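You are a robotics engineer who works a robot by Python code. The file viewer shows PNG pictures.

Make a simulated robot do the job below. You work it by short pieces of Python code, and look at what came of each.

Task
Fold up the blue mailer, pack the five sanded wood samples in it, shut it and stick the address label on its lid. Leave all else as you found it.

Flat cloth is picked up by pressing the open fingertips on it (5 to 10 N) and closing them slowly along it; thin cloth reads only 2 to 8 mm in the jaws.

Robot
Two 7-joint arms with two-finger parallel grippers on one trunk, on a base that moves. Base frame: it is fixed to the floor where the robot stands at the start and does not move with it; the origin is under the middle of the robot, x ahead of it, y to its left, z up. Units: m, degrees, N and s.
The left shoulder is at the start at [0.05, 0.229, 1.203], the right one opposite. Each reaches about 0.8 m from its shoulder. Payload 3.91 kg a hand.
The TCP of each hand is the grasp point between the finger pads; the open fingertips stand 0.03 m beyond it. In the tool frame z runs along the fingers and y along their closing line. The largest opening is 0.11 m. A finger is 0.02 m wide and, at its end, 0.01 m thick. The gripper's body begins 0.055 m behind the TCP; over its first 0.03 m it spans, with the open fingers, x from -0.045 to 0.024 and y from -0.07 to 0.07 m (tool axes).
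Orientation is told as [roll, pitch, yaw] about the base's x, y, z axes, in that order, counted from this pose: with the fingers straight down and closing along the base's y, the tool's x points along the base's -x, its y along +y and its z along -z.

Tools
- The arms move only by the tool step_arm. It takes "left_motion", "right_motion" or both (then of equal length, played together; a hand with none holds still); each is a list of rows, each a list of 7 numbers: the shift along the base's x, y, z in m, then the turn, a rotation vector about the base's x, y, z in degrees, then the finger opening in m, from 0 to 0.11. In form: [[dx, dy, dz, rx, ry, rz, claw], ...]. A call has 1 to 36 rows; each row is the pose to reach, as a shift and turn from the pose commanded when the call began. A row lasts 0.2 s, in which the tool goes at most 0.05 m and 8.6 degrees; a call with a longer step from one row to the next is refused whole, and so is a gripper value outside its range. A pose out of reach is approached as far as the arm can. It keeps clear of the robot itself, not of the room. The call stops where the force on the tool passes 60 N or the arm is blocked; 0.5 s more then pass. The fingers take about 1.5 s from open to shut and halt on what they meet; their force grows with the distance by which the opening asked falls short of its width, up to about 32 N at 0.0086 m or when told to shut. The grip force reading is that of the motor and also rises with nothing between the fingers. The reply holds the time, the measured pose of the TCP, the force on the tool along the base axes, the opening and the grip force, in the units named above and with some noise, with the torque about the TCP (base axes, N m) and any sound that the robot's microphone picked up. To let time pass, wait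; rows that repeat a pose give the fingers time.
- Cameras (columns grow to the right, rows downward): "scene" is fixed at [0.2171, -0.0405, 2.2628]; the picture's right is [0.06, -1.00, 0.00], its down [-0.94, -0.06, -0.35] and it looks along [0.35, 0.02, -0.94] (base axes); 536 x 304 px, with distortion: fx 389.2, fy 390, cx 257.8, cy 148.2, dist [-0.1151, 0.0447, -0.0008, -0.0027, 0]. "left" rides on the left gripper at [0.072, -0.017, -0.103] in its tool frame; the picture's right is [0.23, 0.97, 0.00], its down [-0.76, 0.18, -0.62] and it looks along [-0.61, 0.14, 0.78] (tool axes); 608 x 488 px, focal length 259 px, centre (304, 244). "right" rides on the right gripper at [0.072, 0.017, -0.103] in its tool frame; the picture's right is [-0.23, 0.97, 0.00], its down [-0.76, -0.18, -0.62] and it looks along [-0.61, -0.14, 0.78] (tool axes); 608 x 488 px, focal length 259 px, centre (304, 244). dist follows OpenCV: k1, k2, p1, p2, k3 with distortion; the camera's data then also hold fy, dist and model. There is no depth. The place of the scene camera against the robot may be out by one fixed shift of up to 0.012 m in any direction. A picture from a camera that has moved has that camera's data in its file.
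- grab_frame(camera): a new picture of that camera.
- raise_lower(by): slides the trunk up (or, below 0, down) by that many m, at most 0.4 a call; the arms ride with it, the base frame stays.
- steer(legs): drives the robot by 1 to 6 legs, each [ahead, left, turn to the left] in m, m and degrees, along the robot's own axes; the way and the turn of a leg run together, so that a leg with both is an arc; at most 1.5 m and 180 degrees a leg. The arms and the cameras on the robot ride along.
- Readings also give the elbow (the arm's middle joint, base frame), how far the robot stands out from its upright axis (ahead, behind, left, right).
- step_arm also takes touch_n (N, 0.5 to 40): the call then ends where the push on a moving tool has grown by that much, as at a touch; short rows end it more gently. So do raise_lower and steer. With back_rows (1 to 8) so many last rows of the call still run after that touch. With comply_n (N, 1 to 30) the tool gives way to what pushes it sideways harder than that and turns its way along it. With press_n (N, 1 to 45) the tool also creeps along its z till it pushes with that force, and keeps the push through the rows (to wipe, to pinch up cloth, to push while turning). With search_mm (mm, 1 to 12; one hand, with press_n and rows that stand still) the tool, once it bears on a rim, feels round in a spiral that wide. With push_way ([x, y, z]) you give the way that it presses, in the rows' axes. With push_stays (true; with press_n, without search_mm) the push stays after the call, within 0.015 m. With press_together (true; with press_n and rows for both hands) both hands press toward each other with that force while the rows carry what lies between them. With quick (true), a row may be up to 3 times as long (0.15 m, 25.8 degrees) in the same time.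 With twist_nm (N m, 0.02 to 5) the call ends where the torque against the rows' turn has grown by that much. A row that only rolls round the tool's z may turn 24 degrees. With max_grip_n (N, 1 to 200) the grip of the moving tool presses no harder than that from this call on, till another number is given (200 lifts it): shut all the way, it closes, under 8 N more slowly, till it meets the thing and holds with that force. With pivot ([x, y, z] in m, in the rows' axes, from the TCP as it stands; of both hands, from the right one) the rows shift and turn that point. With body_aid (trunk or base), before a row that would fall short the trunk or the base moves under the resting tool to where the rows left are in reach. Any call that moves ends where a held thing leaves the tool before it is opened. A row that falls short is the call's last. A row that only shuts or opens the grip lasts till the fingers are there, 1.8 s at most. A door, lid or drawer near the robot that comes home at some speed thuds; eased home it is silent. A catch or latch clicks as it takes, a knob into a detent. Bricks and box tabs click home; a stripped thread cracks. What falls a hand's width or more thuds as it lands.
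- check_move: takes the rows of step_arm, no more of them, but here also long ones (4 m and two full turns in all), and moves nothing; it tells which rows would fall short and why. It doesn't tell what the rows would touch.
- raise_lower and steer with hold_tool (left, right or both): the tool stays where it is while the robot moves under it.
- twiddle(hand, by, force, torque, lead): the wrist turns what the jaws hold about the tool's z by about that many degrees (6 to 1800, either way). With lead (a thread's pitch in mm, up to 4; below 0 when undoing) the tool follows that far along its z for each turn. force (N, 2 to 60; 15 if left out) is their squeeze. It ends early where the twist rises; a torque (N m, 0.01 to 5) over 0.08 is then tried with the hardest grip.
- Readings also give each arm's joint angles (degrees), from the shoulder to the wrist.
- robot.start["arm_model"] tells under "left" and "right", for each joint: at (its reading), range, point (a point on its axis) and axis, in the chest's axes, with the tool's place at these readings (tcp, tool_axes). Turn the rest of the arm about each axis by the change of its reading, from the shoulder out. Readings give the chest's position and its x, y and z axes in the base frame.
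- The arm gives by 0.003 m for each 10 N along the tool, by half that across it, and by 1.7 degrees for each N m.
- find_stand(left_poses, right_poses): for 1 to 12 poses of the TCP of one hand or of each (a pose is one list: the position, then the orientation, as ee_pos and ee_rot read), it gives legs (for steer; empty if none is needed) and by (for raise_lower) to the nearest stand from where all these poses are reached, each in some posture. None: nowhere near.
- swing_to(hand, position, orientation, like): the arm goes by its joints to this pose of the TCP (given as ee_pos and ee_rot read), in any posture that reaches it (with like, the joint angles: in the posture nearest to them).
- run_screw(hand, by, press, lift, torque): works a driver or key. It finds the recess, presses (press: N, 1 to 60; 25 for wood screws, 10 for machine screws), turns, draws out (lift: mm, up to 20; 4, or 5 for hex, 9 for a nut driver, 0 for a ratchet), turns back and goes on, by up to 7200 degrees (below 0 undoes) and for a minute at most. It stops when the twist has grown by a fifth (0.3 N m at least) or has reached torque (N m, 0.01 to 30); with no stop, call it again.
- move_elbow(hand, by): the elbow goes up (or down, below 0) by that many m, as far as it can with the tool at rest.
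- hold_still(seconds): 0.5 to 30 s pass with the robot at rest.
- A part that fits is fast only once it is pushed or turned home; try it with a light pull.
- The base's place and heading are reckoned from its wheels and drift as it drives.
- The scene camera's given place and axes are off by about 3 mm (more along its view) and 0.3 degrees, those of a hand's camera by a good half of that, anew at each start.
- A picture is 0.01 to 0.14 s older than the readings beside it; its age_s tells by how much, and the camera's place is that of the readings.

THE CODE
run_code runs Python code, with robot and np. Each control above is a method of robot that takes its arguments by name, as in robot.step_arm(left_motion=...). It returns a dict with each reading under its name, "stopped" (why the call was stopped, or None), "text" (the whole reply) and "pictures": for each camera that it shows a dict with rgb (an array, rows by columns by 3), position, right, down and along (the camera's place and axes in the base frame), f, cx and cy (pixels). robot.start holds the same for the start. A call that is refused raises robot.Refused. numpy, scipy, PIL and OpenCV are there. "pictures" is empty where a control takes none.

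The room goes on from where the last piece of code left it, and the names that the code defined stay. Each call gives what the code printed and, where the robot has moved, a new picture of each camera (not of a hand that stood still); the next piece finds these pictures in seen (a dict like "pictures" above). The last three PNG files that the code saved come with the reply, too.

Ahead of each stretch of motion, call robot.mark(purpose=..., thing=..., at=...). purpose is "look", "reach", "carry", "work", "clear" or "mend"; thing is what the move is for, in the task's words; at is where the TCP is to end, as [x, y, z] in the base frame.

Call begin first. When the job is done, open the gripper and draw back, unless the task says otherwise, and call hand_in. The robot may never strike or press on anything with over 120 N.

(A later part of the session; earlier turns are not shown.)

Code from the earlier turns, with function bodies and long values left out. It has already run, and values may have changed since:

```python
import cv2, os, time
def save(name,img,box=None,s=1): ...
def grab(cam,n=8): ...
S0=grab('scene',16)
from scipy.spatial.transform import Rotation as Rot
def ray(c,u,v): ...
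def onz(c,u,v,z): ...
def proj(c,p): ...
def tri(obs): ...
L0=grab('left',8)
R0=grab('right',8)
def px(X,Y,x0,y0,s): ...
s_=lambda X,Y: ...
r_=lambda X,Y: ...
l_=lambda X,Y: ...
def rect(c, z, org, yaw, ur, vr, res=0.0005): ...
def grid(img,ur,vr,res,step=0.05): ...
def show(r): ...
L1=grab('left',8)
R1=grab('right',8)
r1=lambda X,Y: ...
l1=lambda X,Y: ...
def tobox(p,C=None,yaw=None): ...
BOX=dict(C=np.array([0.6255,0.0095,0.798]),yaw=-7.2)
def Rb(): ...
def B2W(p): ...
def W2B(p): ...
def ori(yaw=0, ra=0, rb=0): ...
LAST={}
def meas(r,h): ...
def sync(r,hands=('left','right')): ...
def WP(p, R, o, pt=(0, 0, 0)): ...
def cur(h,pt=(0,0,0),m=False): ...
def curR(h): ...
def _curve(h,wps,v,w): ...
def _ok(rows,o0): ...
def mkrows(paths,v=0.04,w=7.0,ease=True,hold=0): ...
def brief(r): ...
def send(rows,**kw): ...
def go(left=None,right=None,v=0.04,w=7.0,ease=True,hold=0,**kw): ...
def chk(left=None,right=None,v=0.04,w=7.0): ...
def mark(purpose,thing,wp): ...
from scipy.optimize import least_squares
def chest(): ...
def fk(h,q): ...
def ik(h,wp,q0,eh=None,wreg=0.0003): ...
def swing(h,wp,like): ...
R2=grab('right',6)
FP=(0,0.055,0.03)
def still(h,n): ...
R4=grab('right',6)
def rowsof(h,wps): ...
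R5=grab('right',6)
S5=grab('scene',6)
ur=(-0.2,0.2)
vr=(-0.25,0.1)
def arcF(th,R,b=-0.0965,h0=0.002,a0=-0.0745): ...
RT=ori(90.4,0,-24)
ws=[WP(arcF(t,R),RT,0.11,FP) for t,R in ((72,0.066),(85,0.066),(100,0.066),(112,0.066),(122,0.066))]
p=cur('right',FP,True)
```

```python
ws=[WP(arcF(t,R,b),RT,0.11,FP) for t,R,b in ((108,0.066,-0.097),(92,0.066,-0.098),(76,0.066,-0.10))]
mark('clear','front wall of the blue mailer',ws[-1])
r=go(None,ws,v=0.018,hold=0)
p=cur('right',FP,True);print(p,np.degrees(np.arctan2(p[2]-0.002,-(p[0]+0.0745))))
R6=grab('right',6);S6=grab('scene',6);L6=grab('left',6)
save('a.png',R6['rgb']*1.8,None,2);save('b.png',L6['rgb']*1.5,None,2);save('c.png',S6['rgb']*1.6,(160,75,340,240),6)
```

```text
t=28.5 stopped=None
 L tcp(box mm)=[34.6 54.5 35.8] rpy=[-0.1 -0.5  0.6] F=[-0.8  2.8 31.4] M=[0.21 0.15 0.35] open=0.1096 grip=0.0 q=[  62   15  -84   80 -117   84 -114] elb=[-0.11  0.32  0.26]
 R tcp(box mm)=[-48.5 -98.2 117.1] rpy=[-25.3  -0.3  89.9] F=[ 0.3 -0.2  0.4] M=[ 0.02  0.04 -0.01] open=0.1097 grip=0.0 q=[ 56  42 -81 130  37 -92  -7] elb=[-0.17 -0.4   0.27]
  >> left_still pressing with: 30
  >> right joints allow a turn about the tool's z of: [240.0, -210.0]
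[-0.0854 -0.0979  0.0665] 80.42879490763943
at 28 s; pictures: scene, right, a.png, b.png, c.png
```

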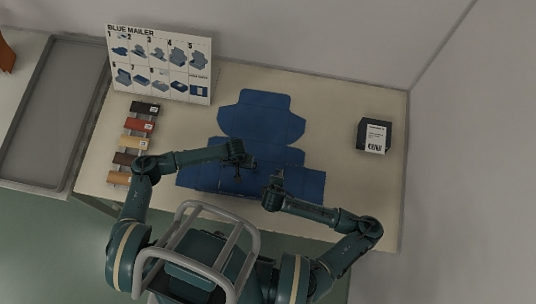

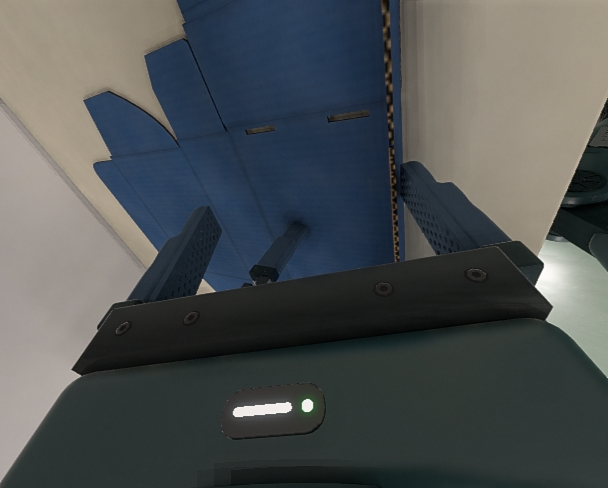

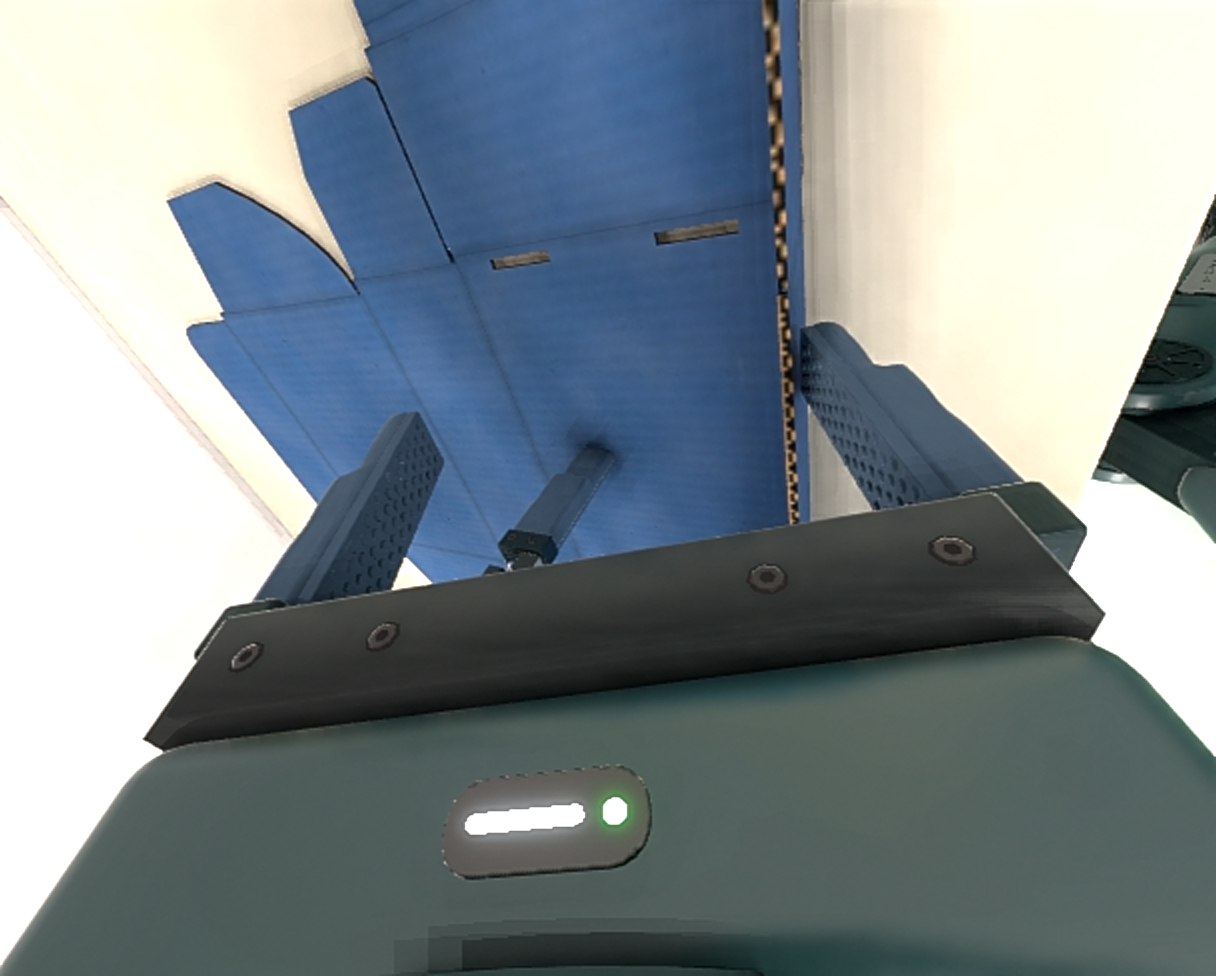

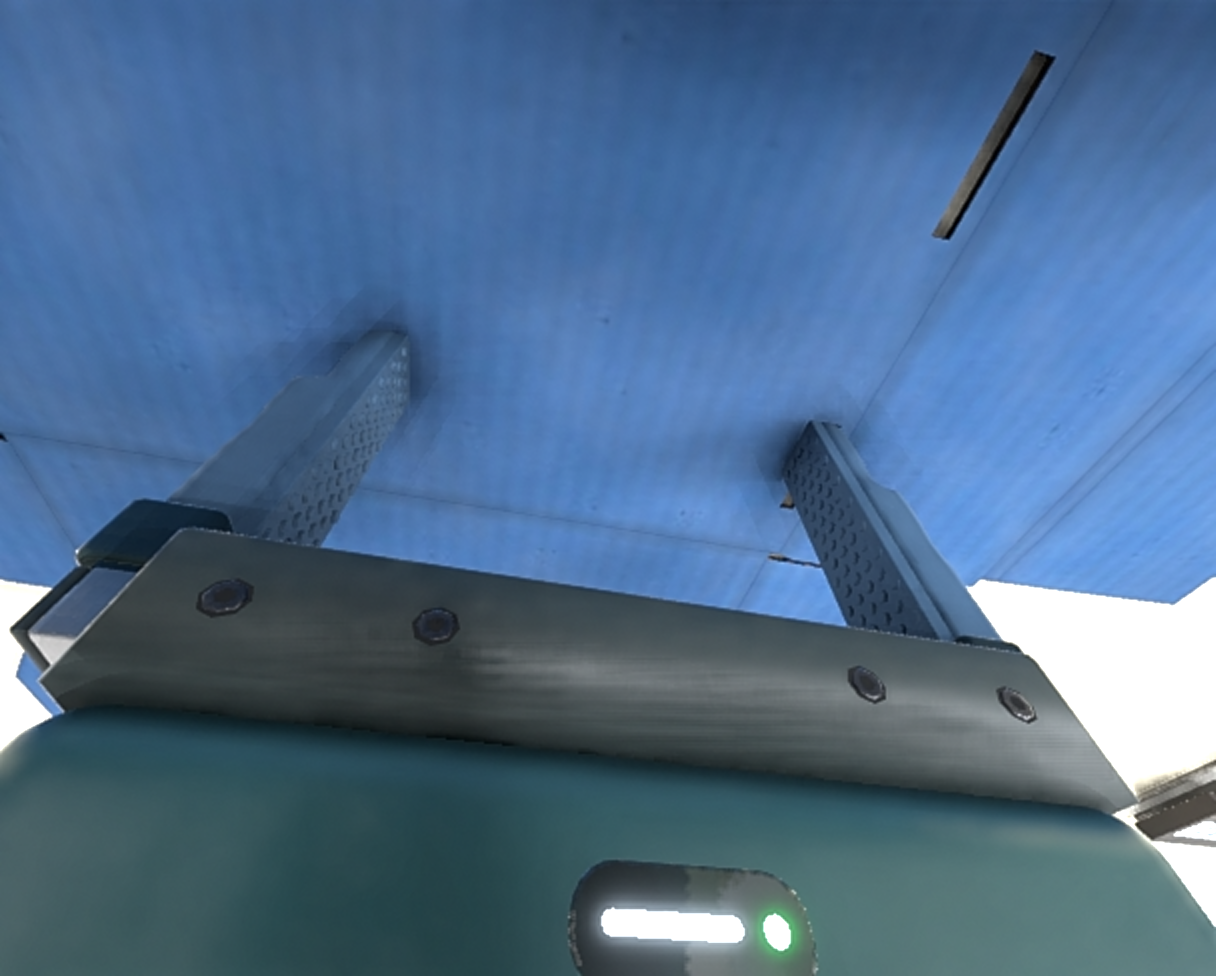

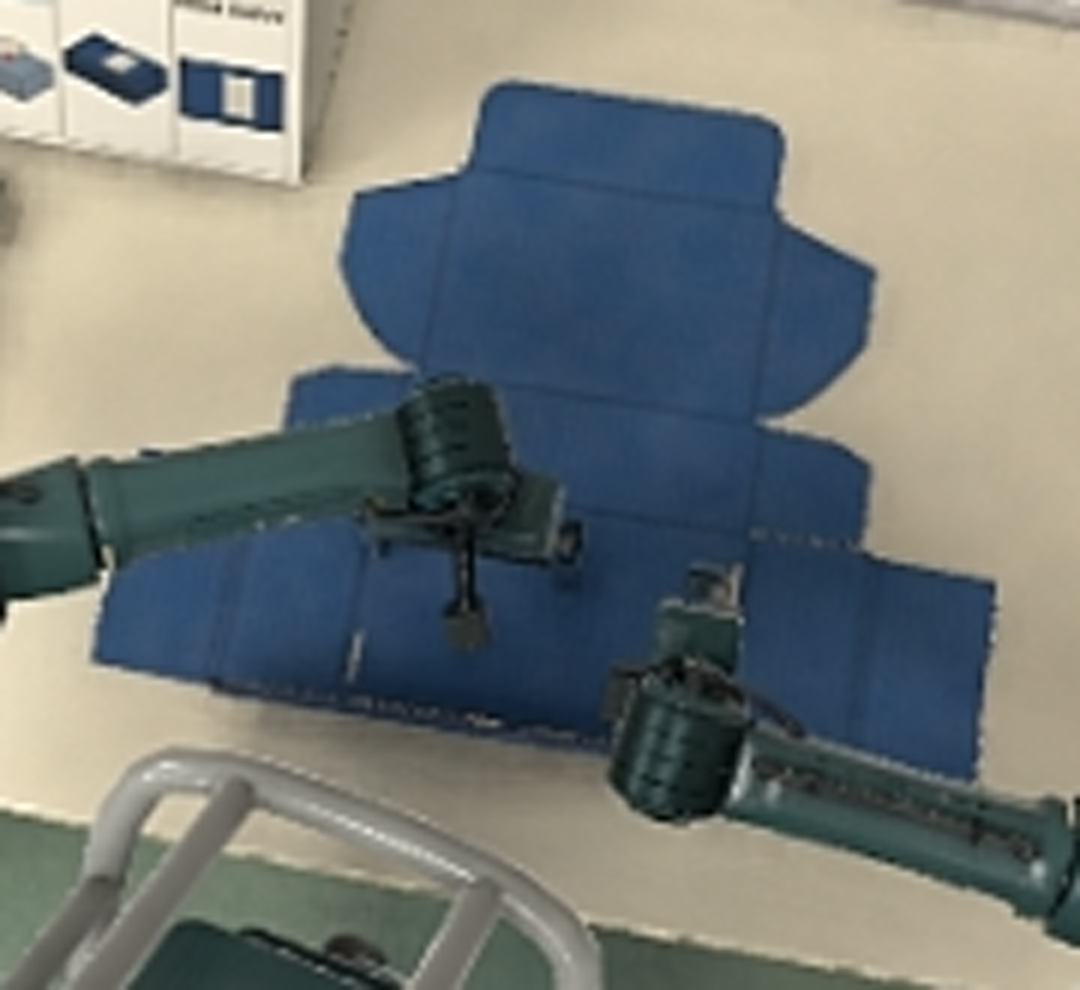

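```python
G=dict(D=0.0795,H=0.078,E=0.119,S=0.122,O=0.078,T=0.0066,I=0.0755,L=0.156,LW=0.112,W=0.069,K=0.073,EL=0.074,h=0.0035)
ANG=dict(F=80,B=0,FL=0,FR=0,BL=0,BR=0,OL=0,OR=0,TL=0,TR=0,IL=0,IR=0,lid=0,WL=0,WR=0,K=0)
def hinge(T,p,ax,deg):
    Rj=cv2.Rodrigues(np.array(ax,float)*np.radians(deg))[0];J=np.eye(4);J[:3,:3]=Rj;p=np.array([p[0],p[1],0.]);J[:3,3]=p-Rj@p;return T@J
def panels(A=None,pose=(0,0,0)):
    A={**ANG,**(A or {})};g=G;D,H,E,S=g['D'],g['H'],g['E'],g['S']
    T0=np.eye(4);T0[:3,:3]=Rot.from_euler('z',pose[2],degrees=True).as_matrix();T0[:3,3]=[pose[0],pose[1],g['h']]
    P={'base':(T0,[(-D,-S),(D,-S),(D,S),(-D,S)])}
    TF=hinge(T0,(-D,0),(0,1,0),A['F']);TB=hinge(T0,(D,0),(0,-1,0),A['B'])
    P['F']=(TF,[(-D,-E),(-D,E),(-D-H,E),(-D-H,-E)]);P['B']=(TB,[(D,-E),(D,E),(D+H,E),(D+H,-E)])
    TLd=hinge(TB,(D+H,0),(0,-1,0),A['lid']);a1=D+H;a2=a1+g['L'];LW=g['LW']
    P['lid']=(TLd,[(a1,-LW),(a1,LW),(a2,LW),(a2,-LW)])
    K=g['K'];P['K']=(hinge(TLd,(a2,0),(0,-1,0),A['K']),[(a2,-.108),(a2,.108),(a2+K-.015,.105),(a2+K-.004,.1),(a2+K,.09),(a2+K,-.09),(a2+K-.004,-.1),(a2+K-.015,-.105)])
    for n,s in (('L',1),('R',-1)):
        for w,Tw,t in (('F',TF,-1),('B',TB,1)):
            e=E+g['EL']
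            P[w+n]=(hinge(Tw,(0,s*E),(s,0,0),A[w+n]),[(t*(D+.003),s*E),(t*(D+.003),s*(e-.003)),(t*(D+.006),s*e),(t*(D+.060),s*e),(t*(D+.073),s*(e-.025)),(t*(D+.076),s*E)])
        b1=S+g['O'];b2=b1+g['T'];b3=b2+g['I']
        TO=hinge(T0,(0,s*S),(s,0,0),A['O'+n]);TT=hinge(TO,(0,s*b1),(s,0,0),A['T'+n]);TI=hinge(TT,(0,s*b2),(s,0,0),A['I'+n])
        P['O'+n]=(TO,[(-.0805,s*S),(.0805,s*S),(.0805,s*b1),(-.0805,s*b1)])
        P['T'+n]=(TT,[(-.0765,s*b1),(.0765,s*b1),(.0765,s*b2),(-.0765,s*b2)])
        P['I'+n]=(TI,[(-.0765,s*b2),(.0765,s*b2),(.0735,s*b3),(-.0735,s*b3)])
        w=LW+g['W']
        P['W'+n]=(hinge(TLd,(0,s*LW),(s,0,0),A['W'+n]),[(a1+.003,s*LW),(a1+.007,s*(LW+.017)),(a1+.02,s*(LW+.034)),(a1+.043,s*(LW+.054)),(a1+.07,s*w),(a2-.034,s*w),(a2-.008,s*LW)])
        for t in (1,-1): P['slot%s%d'%(n,t)]=(T0,[(t*.026,s*.1135),(t*.059,s*.1135),(t*.059,s*.118),(t*.026,s*.118)])
    return P
def pp(P,k,xy,n=0):
    T=P[k][0];xy=np.atleast_2d(xy);return np.c_[xy,np.full(len(xy),n)]@T[:3,:3].T+T[:3,3]
def overlay(c,A=None,pose=(0,0,0),box=None,s=2,gain=1.6,only=None):
    img=np.clip(c['rgb']*gain,0,255);x0,y0=0,0
    if box: x0,y0,x1,y1=box;img=img[y0:y1,x0:x1]
    img=np.clip(cv2.resize(img,None,fx=s,fy=s,interpolation=cv2.INTER_CUBIC),0,255).astype(np.uint8).copy()
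    P=panels(A,pose)
    for k,(T,poly) in P.items():
        if only and k not in only: continue
        V=pp(P,k,poly);V=np.vstack([V,V[:1]])
        for i in range(len(V)-1):
            L=V[i]+np.linspace(0,1,9)[:,None]*(V[i+1]-V[i]);Wp=B2W(L)
            ok=(Wp-c['position'])@c['along']>0.015
            uv=(proj(c,Wp)-[x0,y0]+.5)*s-.5
            for j in range(8):
                if ok[j] and ok[j+1] and abs(uv[j:j+2]).max()<9000: cv2.line(img,tuple(np.round(uv[j]).astype(int).tolist()),tuple(np.round(uv[j+1]).astype(int).tolist()),(255,60,40),1,cv2.LINE_AA)
    return img
def fit(obs,free,A=None,pose=(0,0,0),fitpose=False):
    A={**ANG,**(A or {})}
    def un(x):
        B=dict(A);B.update({k:x[i] for i,k in enumerate(free)})
        return B,(tuple(x[len(free):]*[1e-3,1e-3,1]) if fitpose else pose)
    def f(x):
        B,po=un(x);P=panels(B,po)
        return np.concatenate([proj(c,B2W(pp(P,k,xy)))[0]-[u,v] for k,xy,(c,u,v) in obs])
    x0=[A[k] for k in free]+([pose[0]*1e3,pose[1]*1e3,pose[2]] if fitpose else [])
    s=least_squares(f,np.array(x0,float));B,po=un(s.x)
    print({k:round(float(B[k]),1) for k in free},np.round(po,4),'res',np.round(s.fun,1));return B,po
q=lambda X,Y:(R6,)+px(X,Y,0,0,2)
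ql=lambda X,Y:(L6,)+px(X,Y,0,0,2)
B,po=fit([('base',(-.059,-.1158),q(738,226)),('base',(-.026,-.1158),q(656,238)),('base',(.026,-.1158),q(549,257)),('base',(.059,-.1158),q(493,265)),
 ('base',(-.059,.1158),ql(1045,56)),('base',(-.026,.1158),ql(942,238)),('base',(.059,.1158),ql(786,506))],[],fitpose=True)
save('a.png',overlay(R6,pose=po));save('b.png',overlay(L6,pose=po));save('c.png',overlay(S6,pose=po,box=(160,75,340,240),s=6))
```

```text
{} [0.0019 0.0043 1.7327] res [ 2.7  6.3  1.9  6.6  1.4  5.3  0.8  5.6 -7.8 -0.8 -5.1 -3.9 -1.  -4.9]
at 28 s; pictures: a.png, b.png, c.png
```

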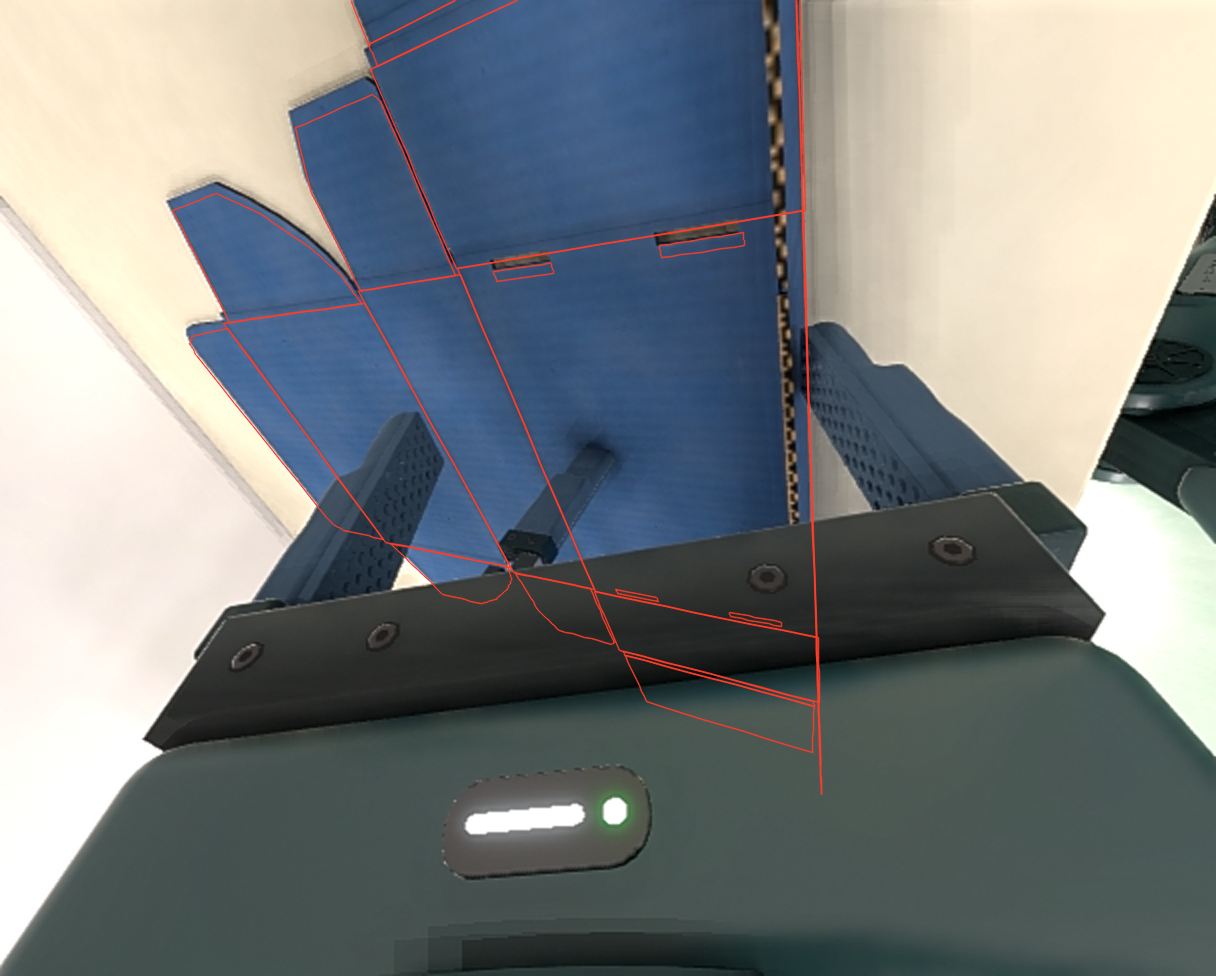

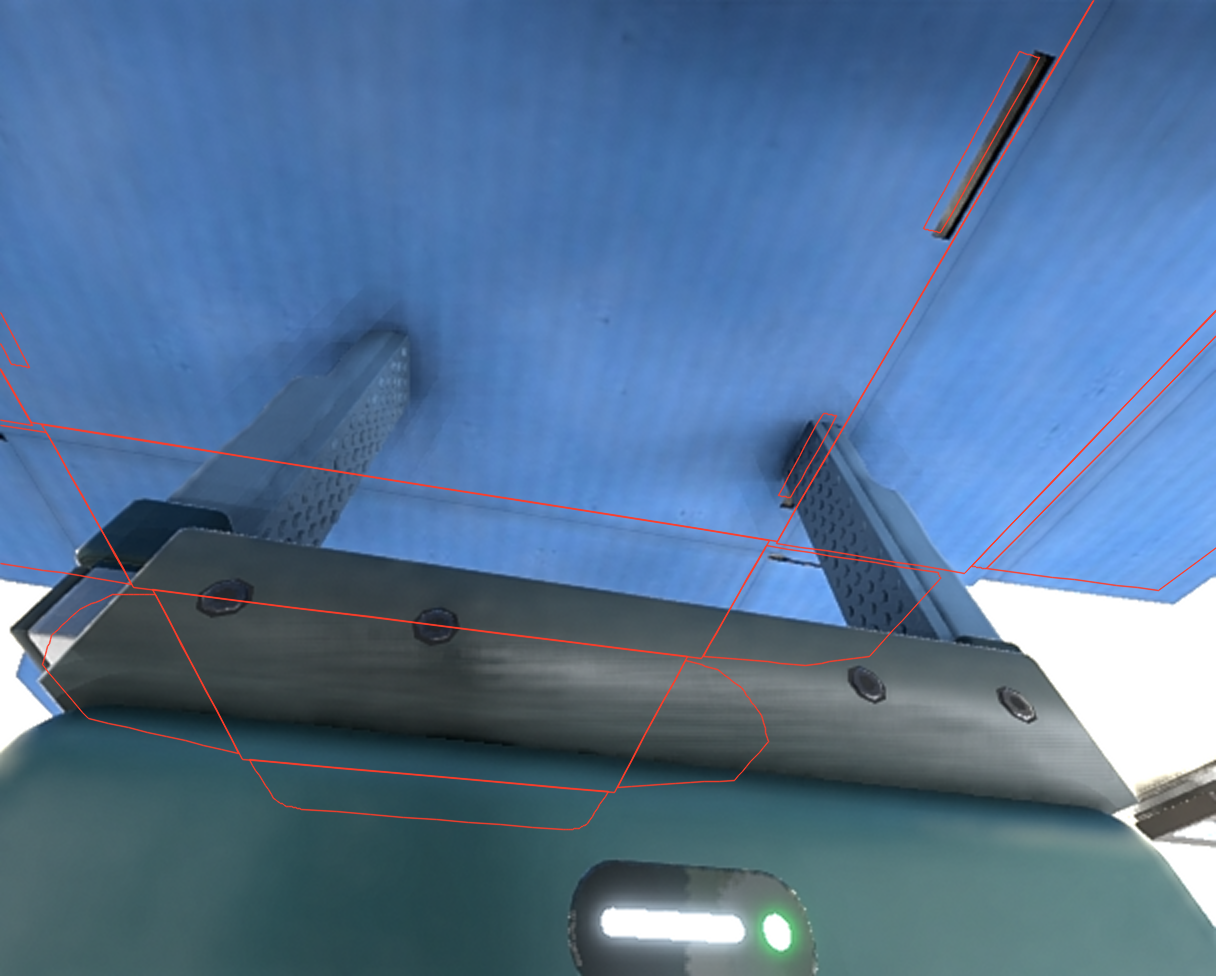

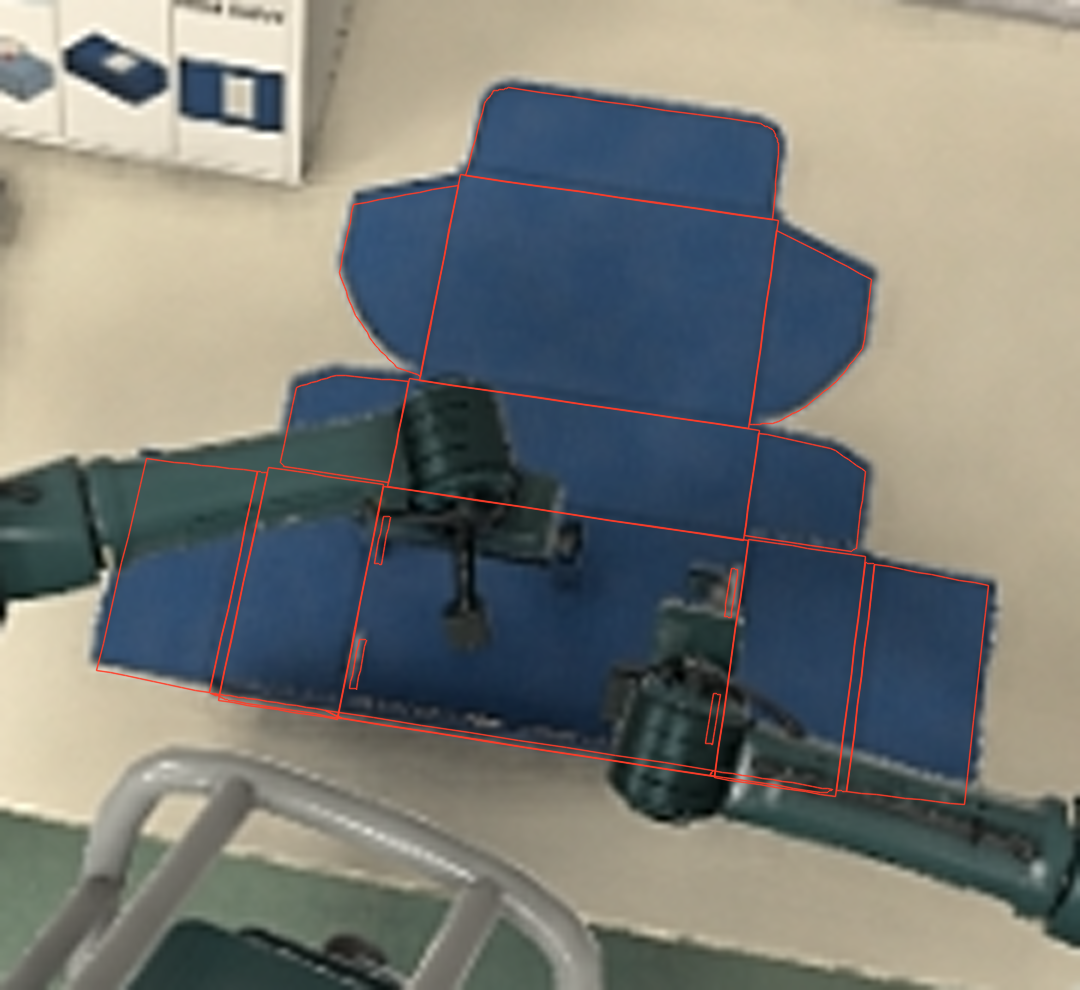

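```python
save('a.png',np.hstack([cv2.resize(R4['rgb'][150:260,170:240]*2,None,fx=8,fy=8,interpolation=cv2.INTER_CUBIC),cv2.resize(R1['rgb'][150:260,380:450]*2,None,fx=8,fy=8,interpolation=cv2.INTER_CUBIC),cv2.resize(R1['rgb'][150:260,170:240]*2,None,fx=8,fy=8,interpolation=cv2.INTER_CUBIC)]))
save('b.png',np.hstack([cv2.resize(L1['rgb'][150:260,160:230]*1.2,None,fx=8,fy=8,interpolation=cv2.INTER_CUBIC),cv2.resize(L1['rgb'][150:260,370:440]*1.2,None,fx=8,fy=8,interpolation=cv2.INTER_CUBIC)]))
save('c.png',R2['rgb']*1.8,(0,0,420,380),3)
rr=LAST['r']
for h,c in (('right',R6),('left',L6)):
    p,R=meas(rr,h)
    print(h,R.inv().apply(c['position']-p),[R.inv().apply(c[k]) for k in('right','down','along')])
    print(proj(c,p+R.apply([[x,y,0.03] for y in(-0.05485,0.05485) for x in (0.01,-0.01)])))
```

```text
right [ 0.072   0.016  -0.1033] [array([-0.2271,  0.974 ,  0.0006]), array([-0.7611, -0.1771, -0.624 ]), array([-0.6076, -0.1421,  0.7814])]
[[210.441  203.9877]
 [224.5402 230.9765]
 [402.7006 162.5053]
 [402.546  195.7224]]
left [ 0.0727 -0.0166 -0.1038] [array([ 0.2262,  0.9742, -0.0011]), array([-0.7609,  0.1759, -0.6245]), array([-0.6082,  0.1421,  0.7811])]
[[206.7241 163.6334]
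 [206.8022 196.5638]
 [397.7796 204.54  ]
 [383.7627 231.3429]]
at 28 s; pictures: a.png, b.png, c.png
```

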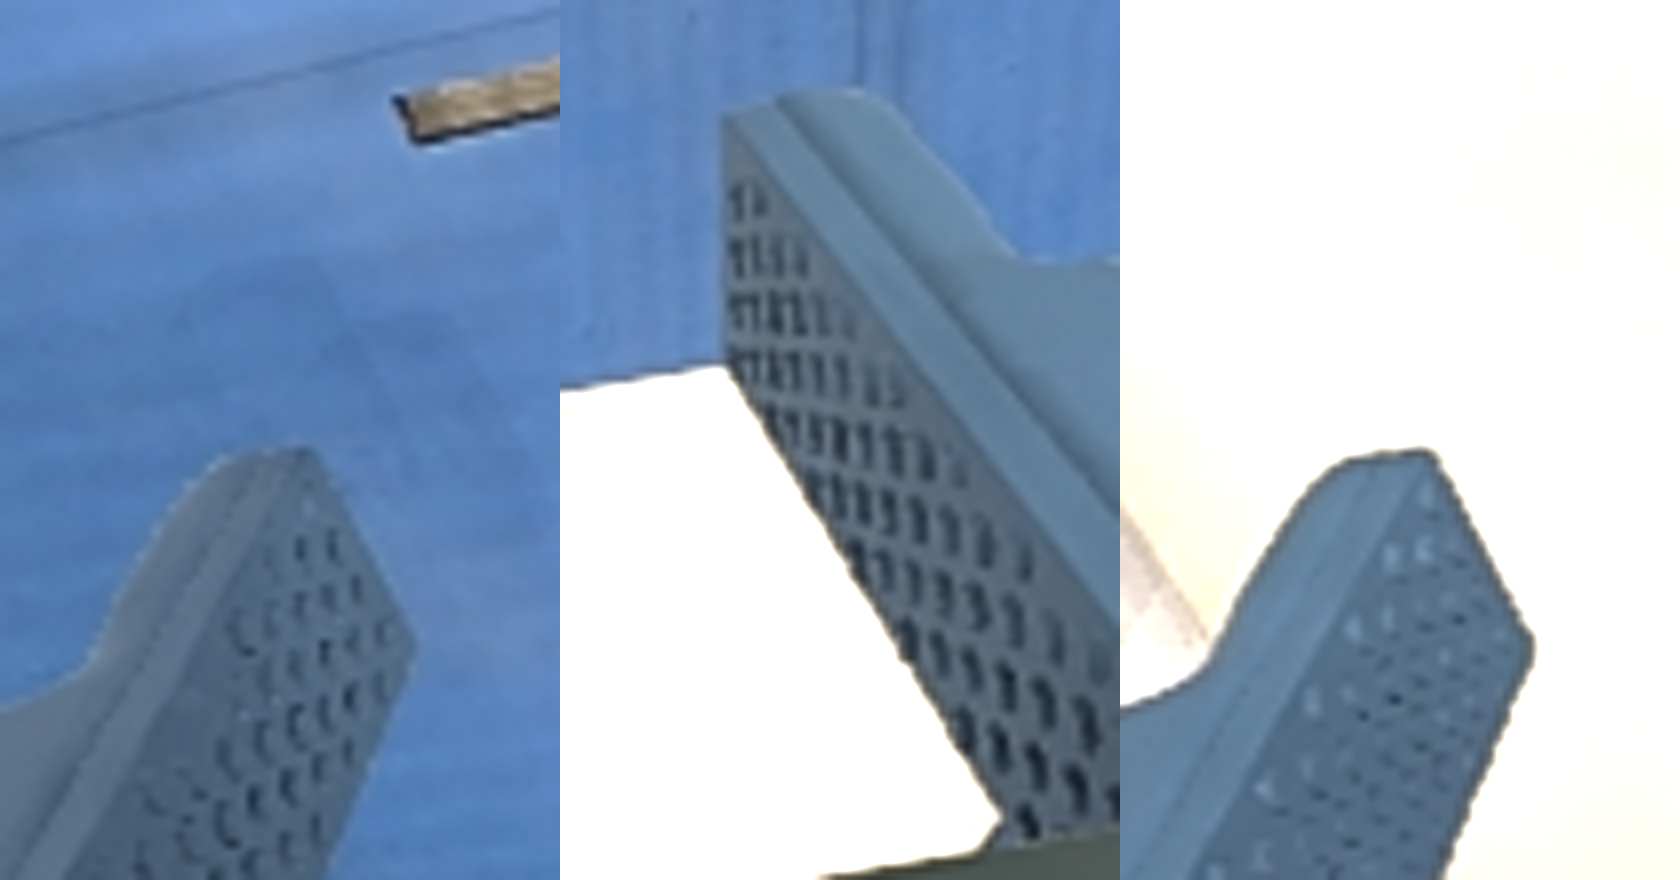

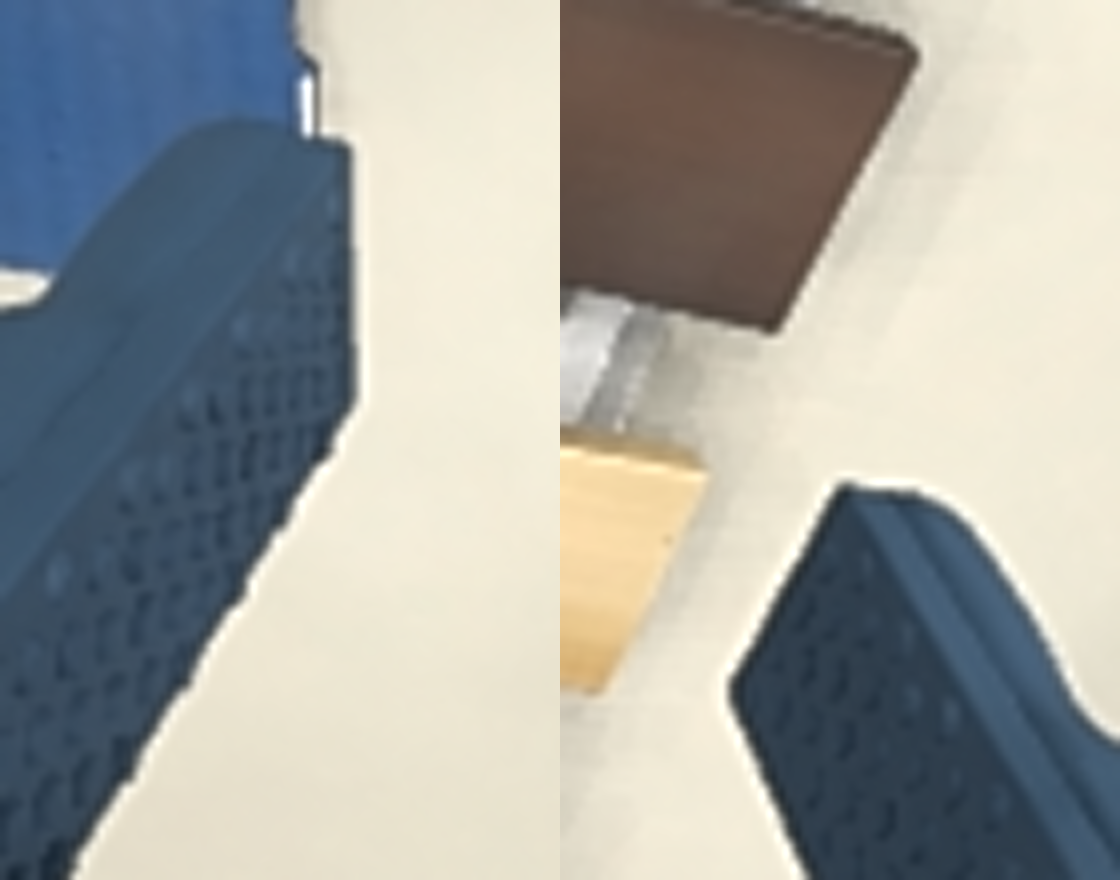

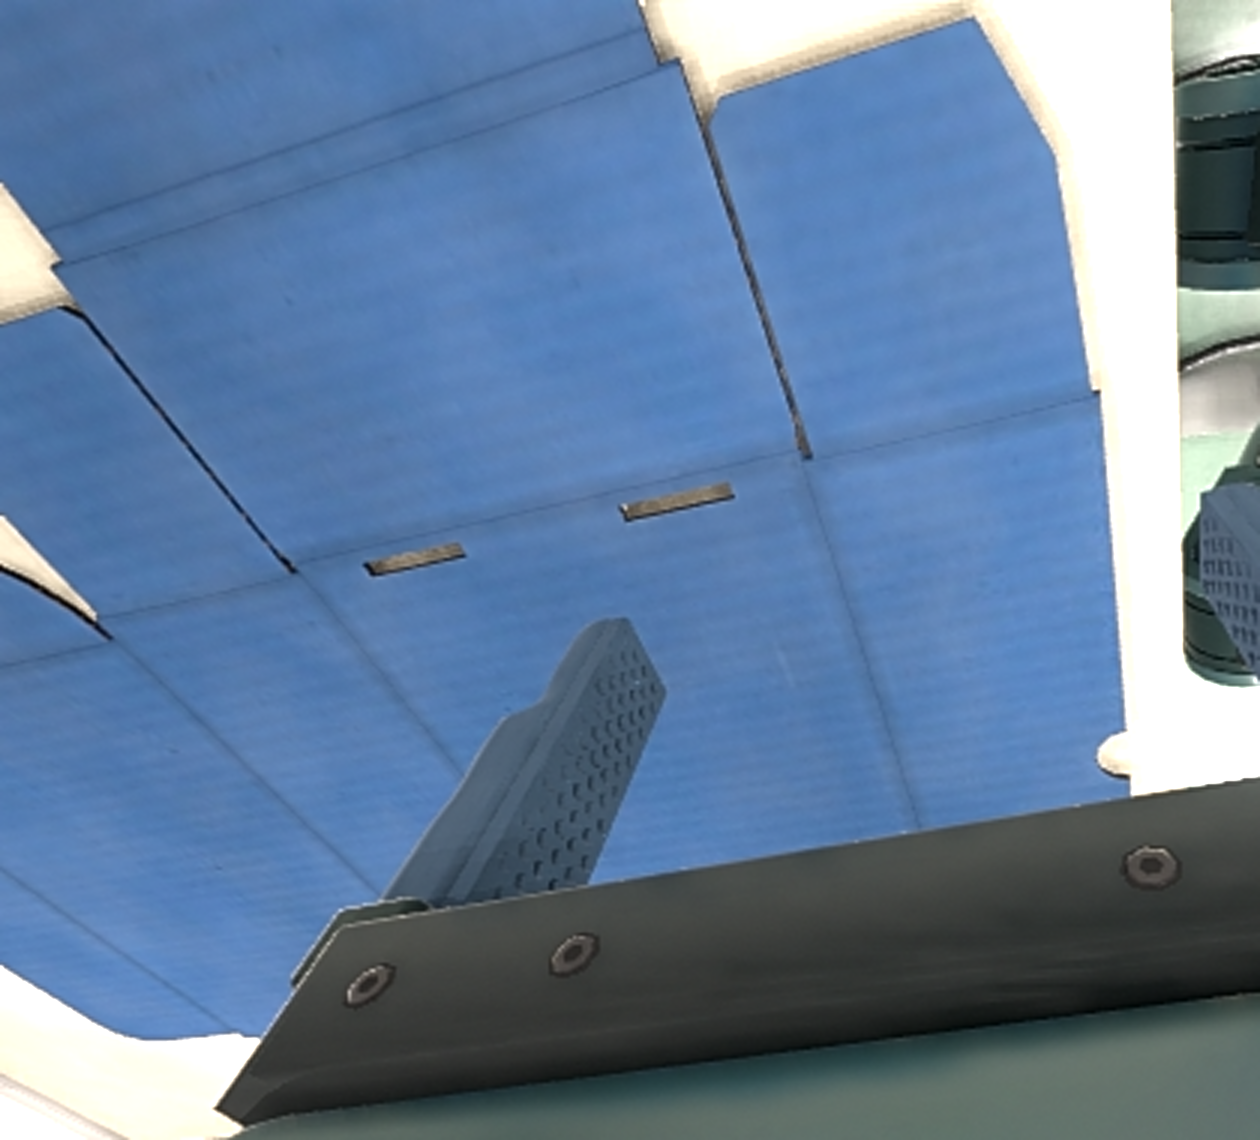

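```python
CAL={'left':np.zeros(7),'right':np.zeros(7),'scene':np.zeros(7)}
def corr(c,x,dv=np.zeros(6)):
    M=np.stack([c['right'],c['down'],c['along']],1).astype(float)
    d=dict(c);d['position']=np.array(c['position'])+M@x[:3]*1e-3+dv[:3]*1e-3
    M2=cv2.Rodrigues(np.radians(dv[3:6]))[0]@M@cv2.Rodrigues(np.radians(x[3:6]))[0]
    d['right'],d['down'],d['along']=M2.T
    d['f']=c['f']*(1+x[6]/100)
    if 'fy' in c: d['fy']=c['fy']*(1+x[6]/100)
    return d
views=dict(R0=('right',R0,0),R1=('right',R1,0),R2=('right',R2,0),L0=('left',L0,0),L1=('left',L1,0),S0=('scene',S0,0),R6=('right',R6,1),L6=('left',L6,1))
dims=dict(sa0=.026,sa1=.059,sb=.116,E=.119,Dc=.0815,Oa=.0805,Ob=.200,Ia=.0735,Ib=.282,Ee=.193,Ea=.140,Fa=.1575,Ba=.1575,LW=.112,La=.3135,Wb=.181,Wa=.28)
def PT(n,d):
    return dict(s1=(-d['sa1'],d['sb']),s2=(-d['sa0'],d['sb']),s3=(d['sa0'],d['sb']),s4=(d['sa1'],d['sb']),cF=(-d['Dc'],d['E']),cB=(d['Dc'],d['E']),
      oF=(-d['Oa'],d['Ob']),oB=(d['Oa'],d['Ob']),iF=(-d['Ia'],d['Ib']),iB=(d['Ia'],d['Ib']),eF=(-d['Ea'],d['Ee']),eB=(d['Ea'],d['Ee']),fF=(-d['Fa'],d['E']),wB=(d['Ba'],d['LW']),lf=(d['La'],d['LW']),wt=(d['Wa'],d['Wb']))[n]
O=[]
def add(v,side,crop,**k):
    for n,(X,Y) in k.items(): O.append((v,side,n)+px(X,Y,*crop))
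add('R0',-1,(370,100,5),cF=(690,450),s1=(677,515),s2=(638,602),iF=(127,520),eF=(487,282),fF=(800,186))
add('R0',1,(370,100,5),wt=(1080,1103),wB=(1072,935))
add('R1',-1,(340,0,4),cF=(657,191),s1=(653,286),s2=(627,412),s3=(593,580),s4=(575,673),cB=(549,734),oF=(343,277),iF=(57,381),iB=(98,805))
add('R1',1,(340,0,4),lf=(997,1072))
add('R2',-1,(0,0,3),cF=(808,458),s1=(733,490),s2=(623,513),s3=(462,550),s4=(367,570),cB=(294,572),oF=(680,60),oB=(52,267),eF=(975,16),fF=(1100,392),wB=(111,638))
add('L0',1,(0,100,4),cF=(458,437),iF=(903,572),fF=(436,243))
add('L1',1,(0,0,4),cF=(48,21),s1=(71,140),s2=(123,294),s3=(198,497),s4=(235,605),cB=(277,678),oF=(429,126),oB=(542,727),iF=(779,252),wB=(323,871))
add('S0',-1,(160,75,7),cF=(825,918),cB=(876,634),s1=(824,878),s2=(833,815),s3=(848,727),s4=(857,670),iF=(1122,955),iB=(1160,698),lf=(921,262),wt=(1029,333),eB=(1016,560),eF=(940,1045))
add('S0',1,(160,75,7),cF=(390,832),cB=(455,560),s1=(403,797),s2=(414,738),s3=(438,650),s4=(449,595),iF=(103,765),iB=(166,519),lf=(549,200),wt=(422,227),eB=(343,440),eF=(232,912))
add('R6',-1,(0,0,2),s1=(738,226),s2=(656,238),s3=(549,257),s4=(493,265),cB=(453,262),oB=(364,49),eB=(290,111),wt=(167,201),wB=(359,294))
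add('L6',1,(0,0,2),s1=(1045,56),s2=(942,238),s4=(786,506),cB=(768,557),iB=(1174,603))
FO={'right':[(208.7,205.8),(221.6,230.8),(399.8,163.9),(400.2,195.3)],'left':[(203.6,167.7),(204.2,199.8),(404.9,209.9),(390.7,235.6)]}
NOM={'right':dict(position=np.array([0.072,0.017,-0.103]),right=np.array([-0.2275,0.9738,0]),down=np.array([-0.7611,-0.1778,-0.6238]),along=np.array([-0.6074,-0.1419,0.7816]),f=259.,cx=304.,cy=244.),
     'left':dict(position=np.array([0.072,-0.017,-0.103]),right=np.array([0.2275,0.9738,0]),down=np.array([-0.7611,0.1778,-0.6238]),along=np.array([-0.6074,0.1419,0.7816]),f=259.,cx=304.,cy=244.)}
dk=list(dims);vk=list(views)
def unpack(x):
    cal={'left':x[0:7],'right':x[7:14],'scene':x[14:21]};po=[x[21:24],x[24:27]];h=x[27]
    d={k:dims[k]+x[28+i]*1e-3 for i,k in enumerate(dk)};j=28+len(dk)
    dv={k:x[j+6*i:j+6*i+6] for i,k in enumerate(vk)};return cal,po,h,d,dv,x[-3:]
def res(x,sp=False):
    cal,po,h,d,dv,od=unpack(x);out=[]
    cs={}
    for k,(n,c,t) in views.items():
        cs[k]=corr(c,cal[n],dv[k])
    for v,s,n,u,w in O:
        a,b=PT(n,d);p=po[views[v][2]]
        pb=Rot.from_euler('z',p[2],degrees=True).apply([a,s*b,0])+[p[0]*1e-3,p[1]*1e-3,h*1e-3]
        if v in('R0','L0'): pb=Rot.from_euler('z',od[2],degrees=True).apply(pb)+[od[0]*1e-3,od[1]*1e-3,0]
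        out+=list((proj(cs[v],B2W(pb))[0]-[u,w])/0.5)
    if sp: return np.array(out)*0.5
    for hh in FO: out+=list(((proj(corr(NOM[hh],cal[hh]),[[xx,y,0.03] for y in(-0.05485,0.05485) for xx in (0.01,-0.01)])-FO[hh])/0.7).ravel())
    for hh in('left','right'): out+=list(cal[hh]/[2,2,4,.25,.25,.25,1.0])
    out+=list(cal['scene']/[8,8,9,.3,.3,.3,.5])
    for k in vk: out+=list(dv[k]/([.8,.8,.8,.2,.2,.2] if k!='S0' else [.01]*6))
    out+=list(od/[4,4,.3]);out+=[(h-3.8)/1.0];out+=list(x[28:28+len(dk)]/5)
    return np.array(out)
x=least_squares(res,np.zeros(28+len(dk)+6*len(vk)+3),loss='soft_l1').x
cal,po,h,d,dv,od=unpack(x)
print(cal,po,h,od);print({k:round(v,4) for k,v in d.items()});print(np.abs(res(x,True)).max(),res(x,True).std());print(dv)
```

```text
{'left': array([-0.3957, -3.9069,  6.2445, -0.1205, -0.179 ,  0.0928,  0.1191]), 'right': array([-0.0247,  0.3301, -0.7471,  0.0306,  0.1128,  0.0697, -0.0755]), 'scene': array([ 0.8189,  0.7551,  4.8606, -0.1848,  0.0727,  0.0008,  0.2117])} [array([-2.7866,  2.1195, -0.0029]), array([2.789 , 0.8982, 1.4912])] 2.6511987743731176 [-1.0859 -2.8191  0.0838]
{'sa0': np.float64(0.0256), 'sa1': np.float64(0.058), 'sb': np.float64(0.1171), 'E': np.float64(0.1213), 'Dc': np.float64(0.081), 'Oa': np.float64(0.0803), 'Ob': np.float64(0.2025), 'Ia': np.float64(0.0731), 'Ib': np.float64(0.2843), 'Ee': np.float64(0.1953), 'Ea': np.float64(0.1387), 'Fa': np.float64(0.1564), 'Ba': np.float64(0.1588), 'LW': np.float64(0.1134), 'La': np.float64(0.3118), 'Wb': np.float64(0.1816), 'Wa': np.float64(0.2801)}
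1.3292503423062954 0.28184721836539967
{'R0': array([ 0.0195,  0.0353,  0.1832,  0.0443, -0.1278,  0.0138]), 'R1': array([ 0.0501,  0.3673,  0.4405,  0.1589, -0.0407,  0.0551]), 'R2': array([ 0.0951, -0.0889,  0.1756, -0.1032, -0.031 , -0.0331]), 'L0': array([ 0.0336,  0.051 ,  0.2785, -0.0217, -0.0832, -0.0134]), 'L1': array([-0.2097, -0.354 ,  0.1309, -0.0349,  0.11  , -0.0804]), 'S0': array([ 0.    , -0.    , -0.    , -0.0001,  0.0002, -0.    ]), 'R6': array([ 0.1574,  0.0411,  0.0075, -0.0063, -0.0477, -0.0392]), 'L6': array([-0.1574, -0.0411, -0.9759, -0.0067, -0.0478,  0.0094])}
at 28 s; pictures: none, as the robot has not moved
```

```python
CAL=cal
def grab(cam,n=6):
    fr=[robot.grab_frame(camera=cam)['pictures'][cam] for i in range(n)]
    d=dict(fr[-1]); d['rgb']=np.mean([f['rgb'].astype(float) for f in fr],0)
    return corr(d,CAL[cam])
def rebase(po):
    C=B2W([po[0],po[1],0]);BOX['C']=C;BOX['yaw']+=po[2];print(BOX)
TABLE=dict(C=BOX['C'].copy()+[0,0,0.001],yaw=-7.2)
rebase((0.0028,0.0009,1.49));BOX['C'][2]=0.799
G.update(D=0.079,H=0.0782,E=0.1213,S=0.1238,O=0.0787,T=0.0066,I=0.0752,L=0.1546,LW=0.1134,W=0.068,K=0.073,EL=0.074,h=0.0015)
import inspect
R6c=corr(R6,CAL['right']);S6c=corr(S6,CAL['scene']);L6c=corr(L6,CAL['left'])
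def linefit(c,uvs,k,xy0,xy1,name,A=None,pose=(0,0,0),rng=(-30,200)):
    # angle for which the model edge xy0-xy1 of panel k passes through the pixels uvs
    best=[]
    for t in np.arange(*rng,0.25):
        P=panels({**(A or {}),name:t},pose);V=B2W(pp(P,k,[xy0,xy1]));e=0
        for u,v in uvs:
            o,d=ray(c,u,v);n=np.cross(d,V[1]-V[0]);e+=(n@(V[0]-o)/np.linalg.norm(n))**2
        best.append((e,t))
    b=min(best);return b[1],round(float(np.sqrt(b[0]/len(uvs))),4)
print(linefit(R6c,[px(786,310,0,0,2),px(794,515,0,0,2)],'F',(-G['D']-G['H'],-.1),(-G['D']-G['H'],.1),'F',rng=(60,120)))
ANG['F']=86
save('a.png',overlay(R6c));save('c.png',overlay(S6c,box=(160,75,340,240),s=6))
brief(LAST['r']);print(cur('right',FP,True))
```

```text
{'C': array([0.6284, 0.01  , 0.798 ]), 'yaw': -5.71}
(np.float64(82.5), 0.0003)
t=28.5 stopped=None
 L tcp(box mm)=[33.2 52.7 34.8] rpy=[-0.1 -0.5 -0.9] F=[-0.7  2.8 31.4] M=[0.22 0.14 0.35] open=0.1096 grip=0.0 q=[  62   15  -84   80 -117   84 -114] elb=[-0.1   0.32  0.26]
 R tcp(box mm)=[-53.8 -97.8 116.1] rpy=[-25.3  -0.3  88.4] F=[ 0.3 -0.2  0.4] M=[ 0.03  0.04 -0.01] open=0.1097 grip=0.0 q=[ 56  42 -81 130  37 -92  -7] elb=[-0.18 -0.39  0.27]
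  >> left_still pressing with: 30
  >> right joints allow a turn about the tool's z of: [240.0, -210.0]
[-0.0907 -0.0965  0.0655]
at 28 s; pictures: a.png, c.png
```

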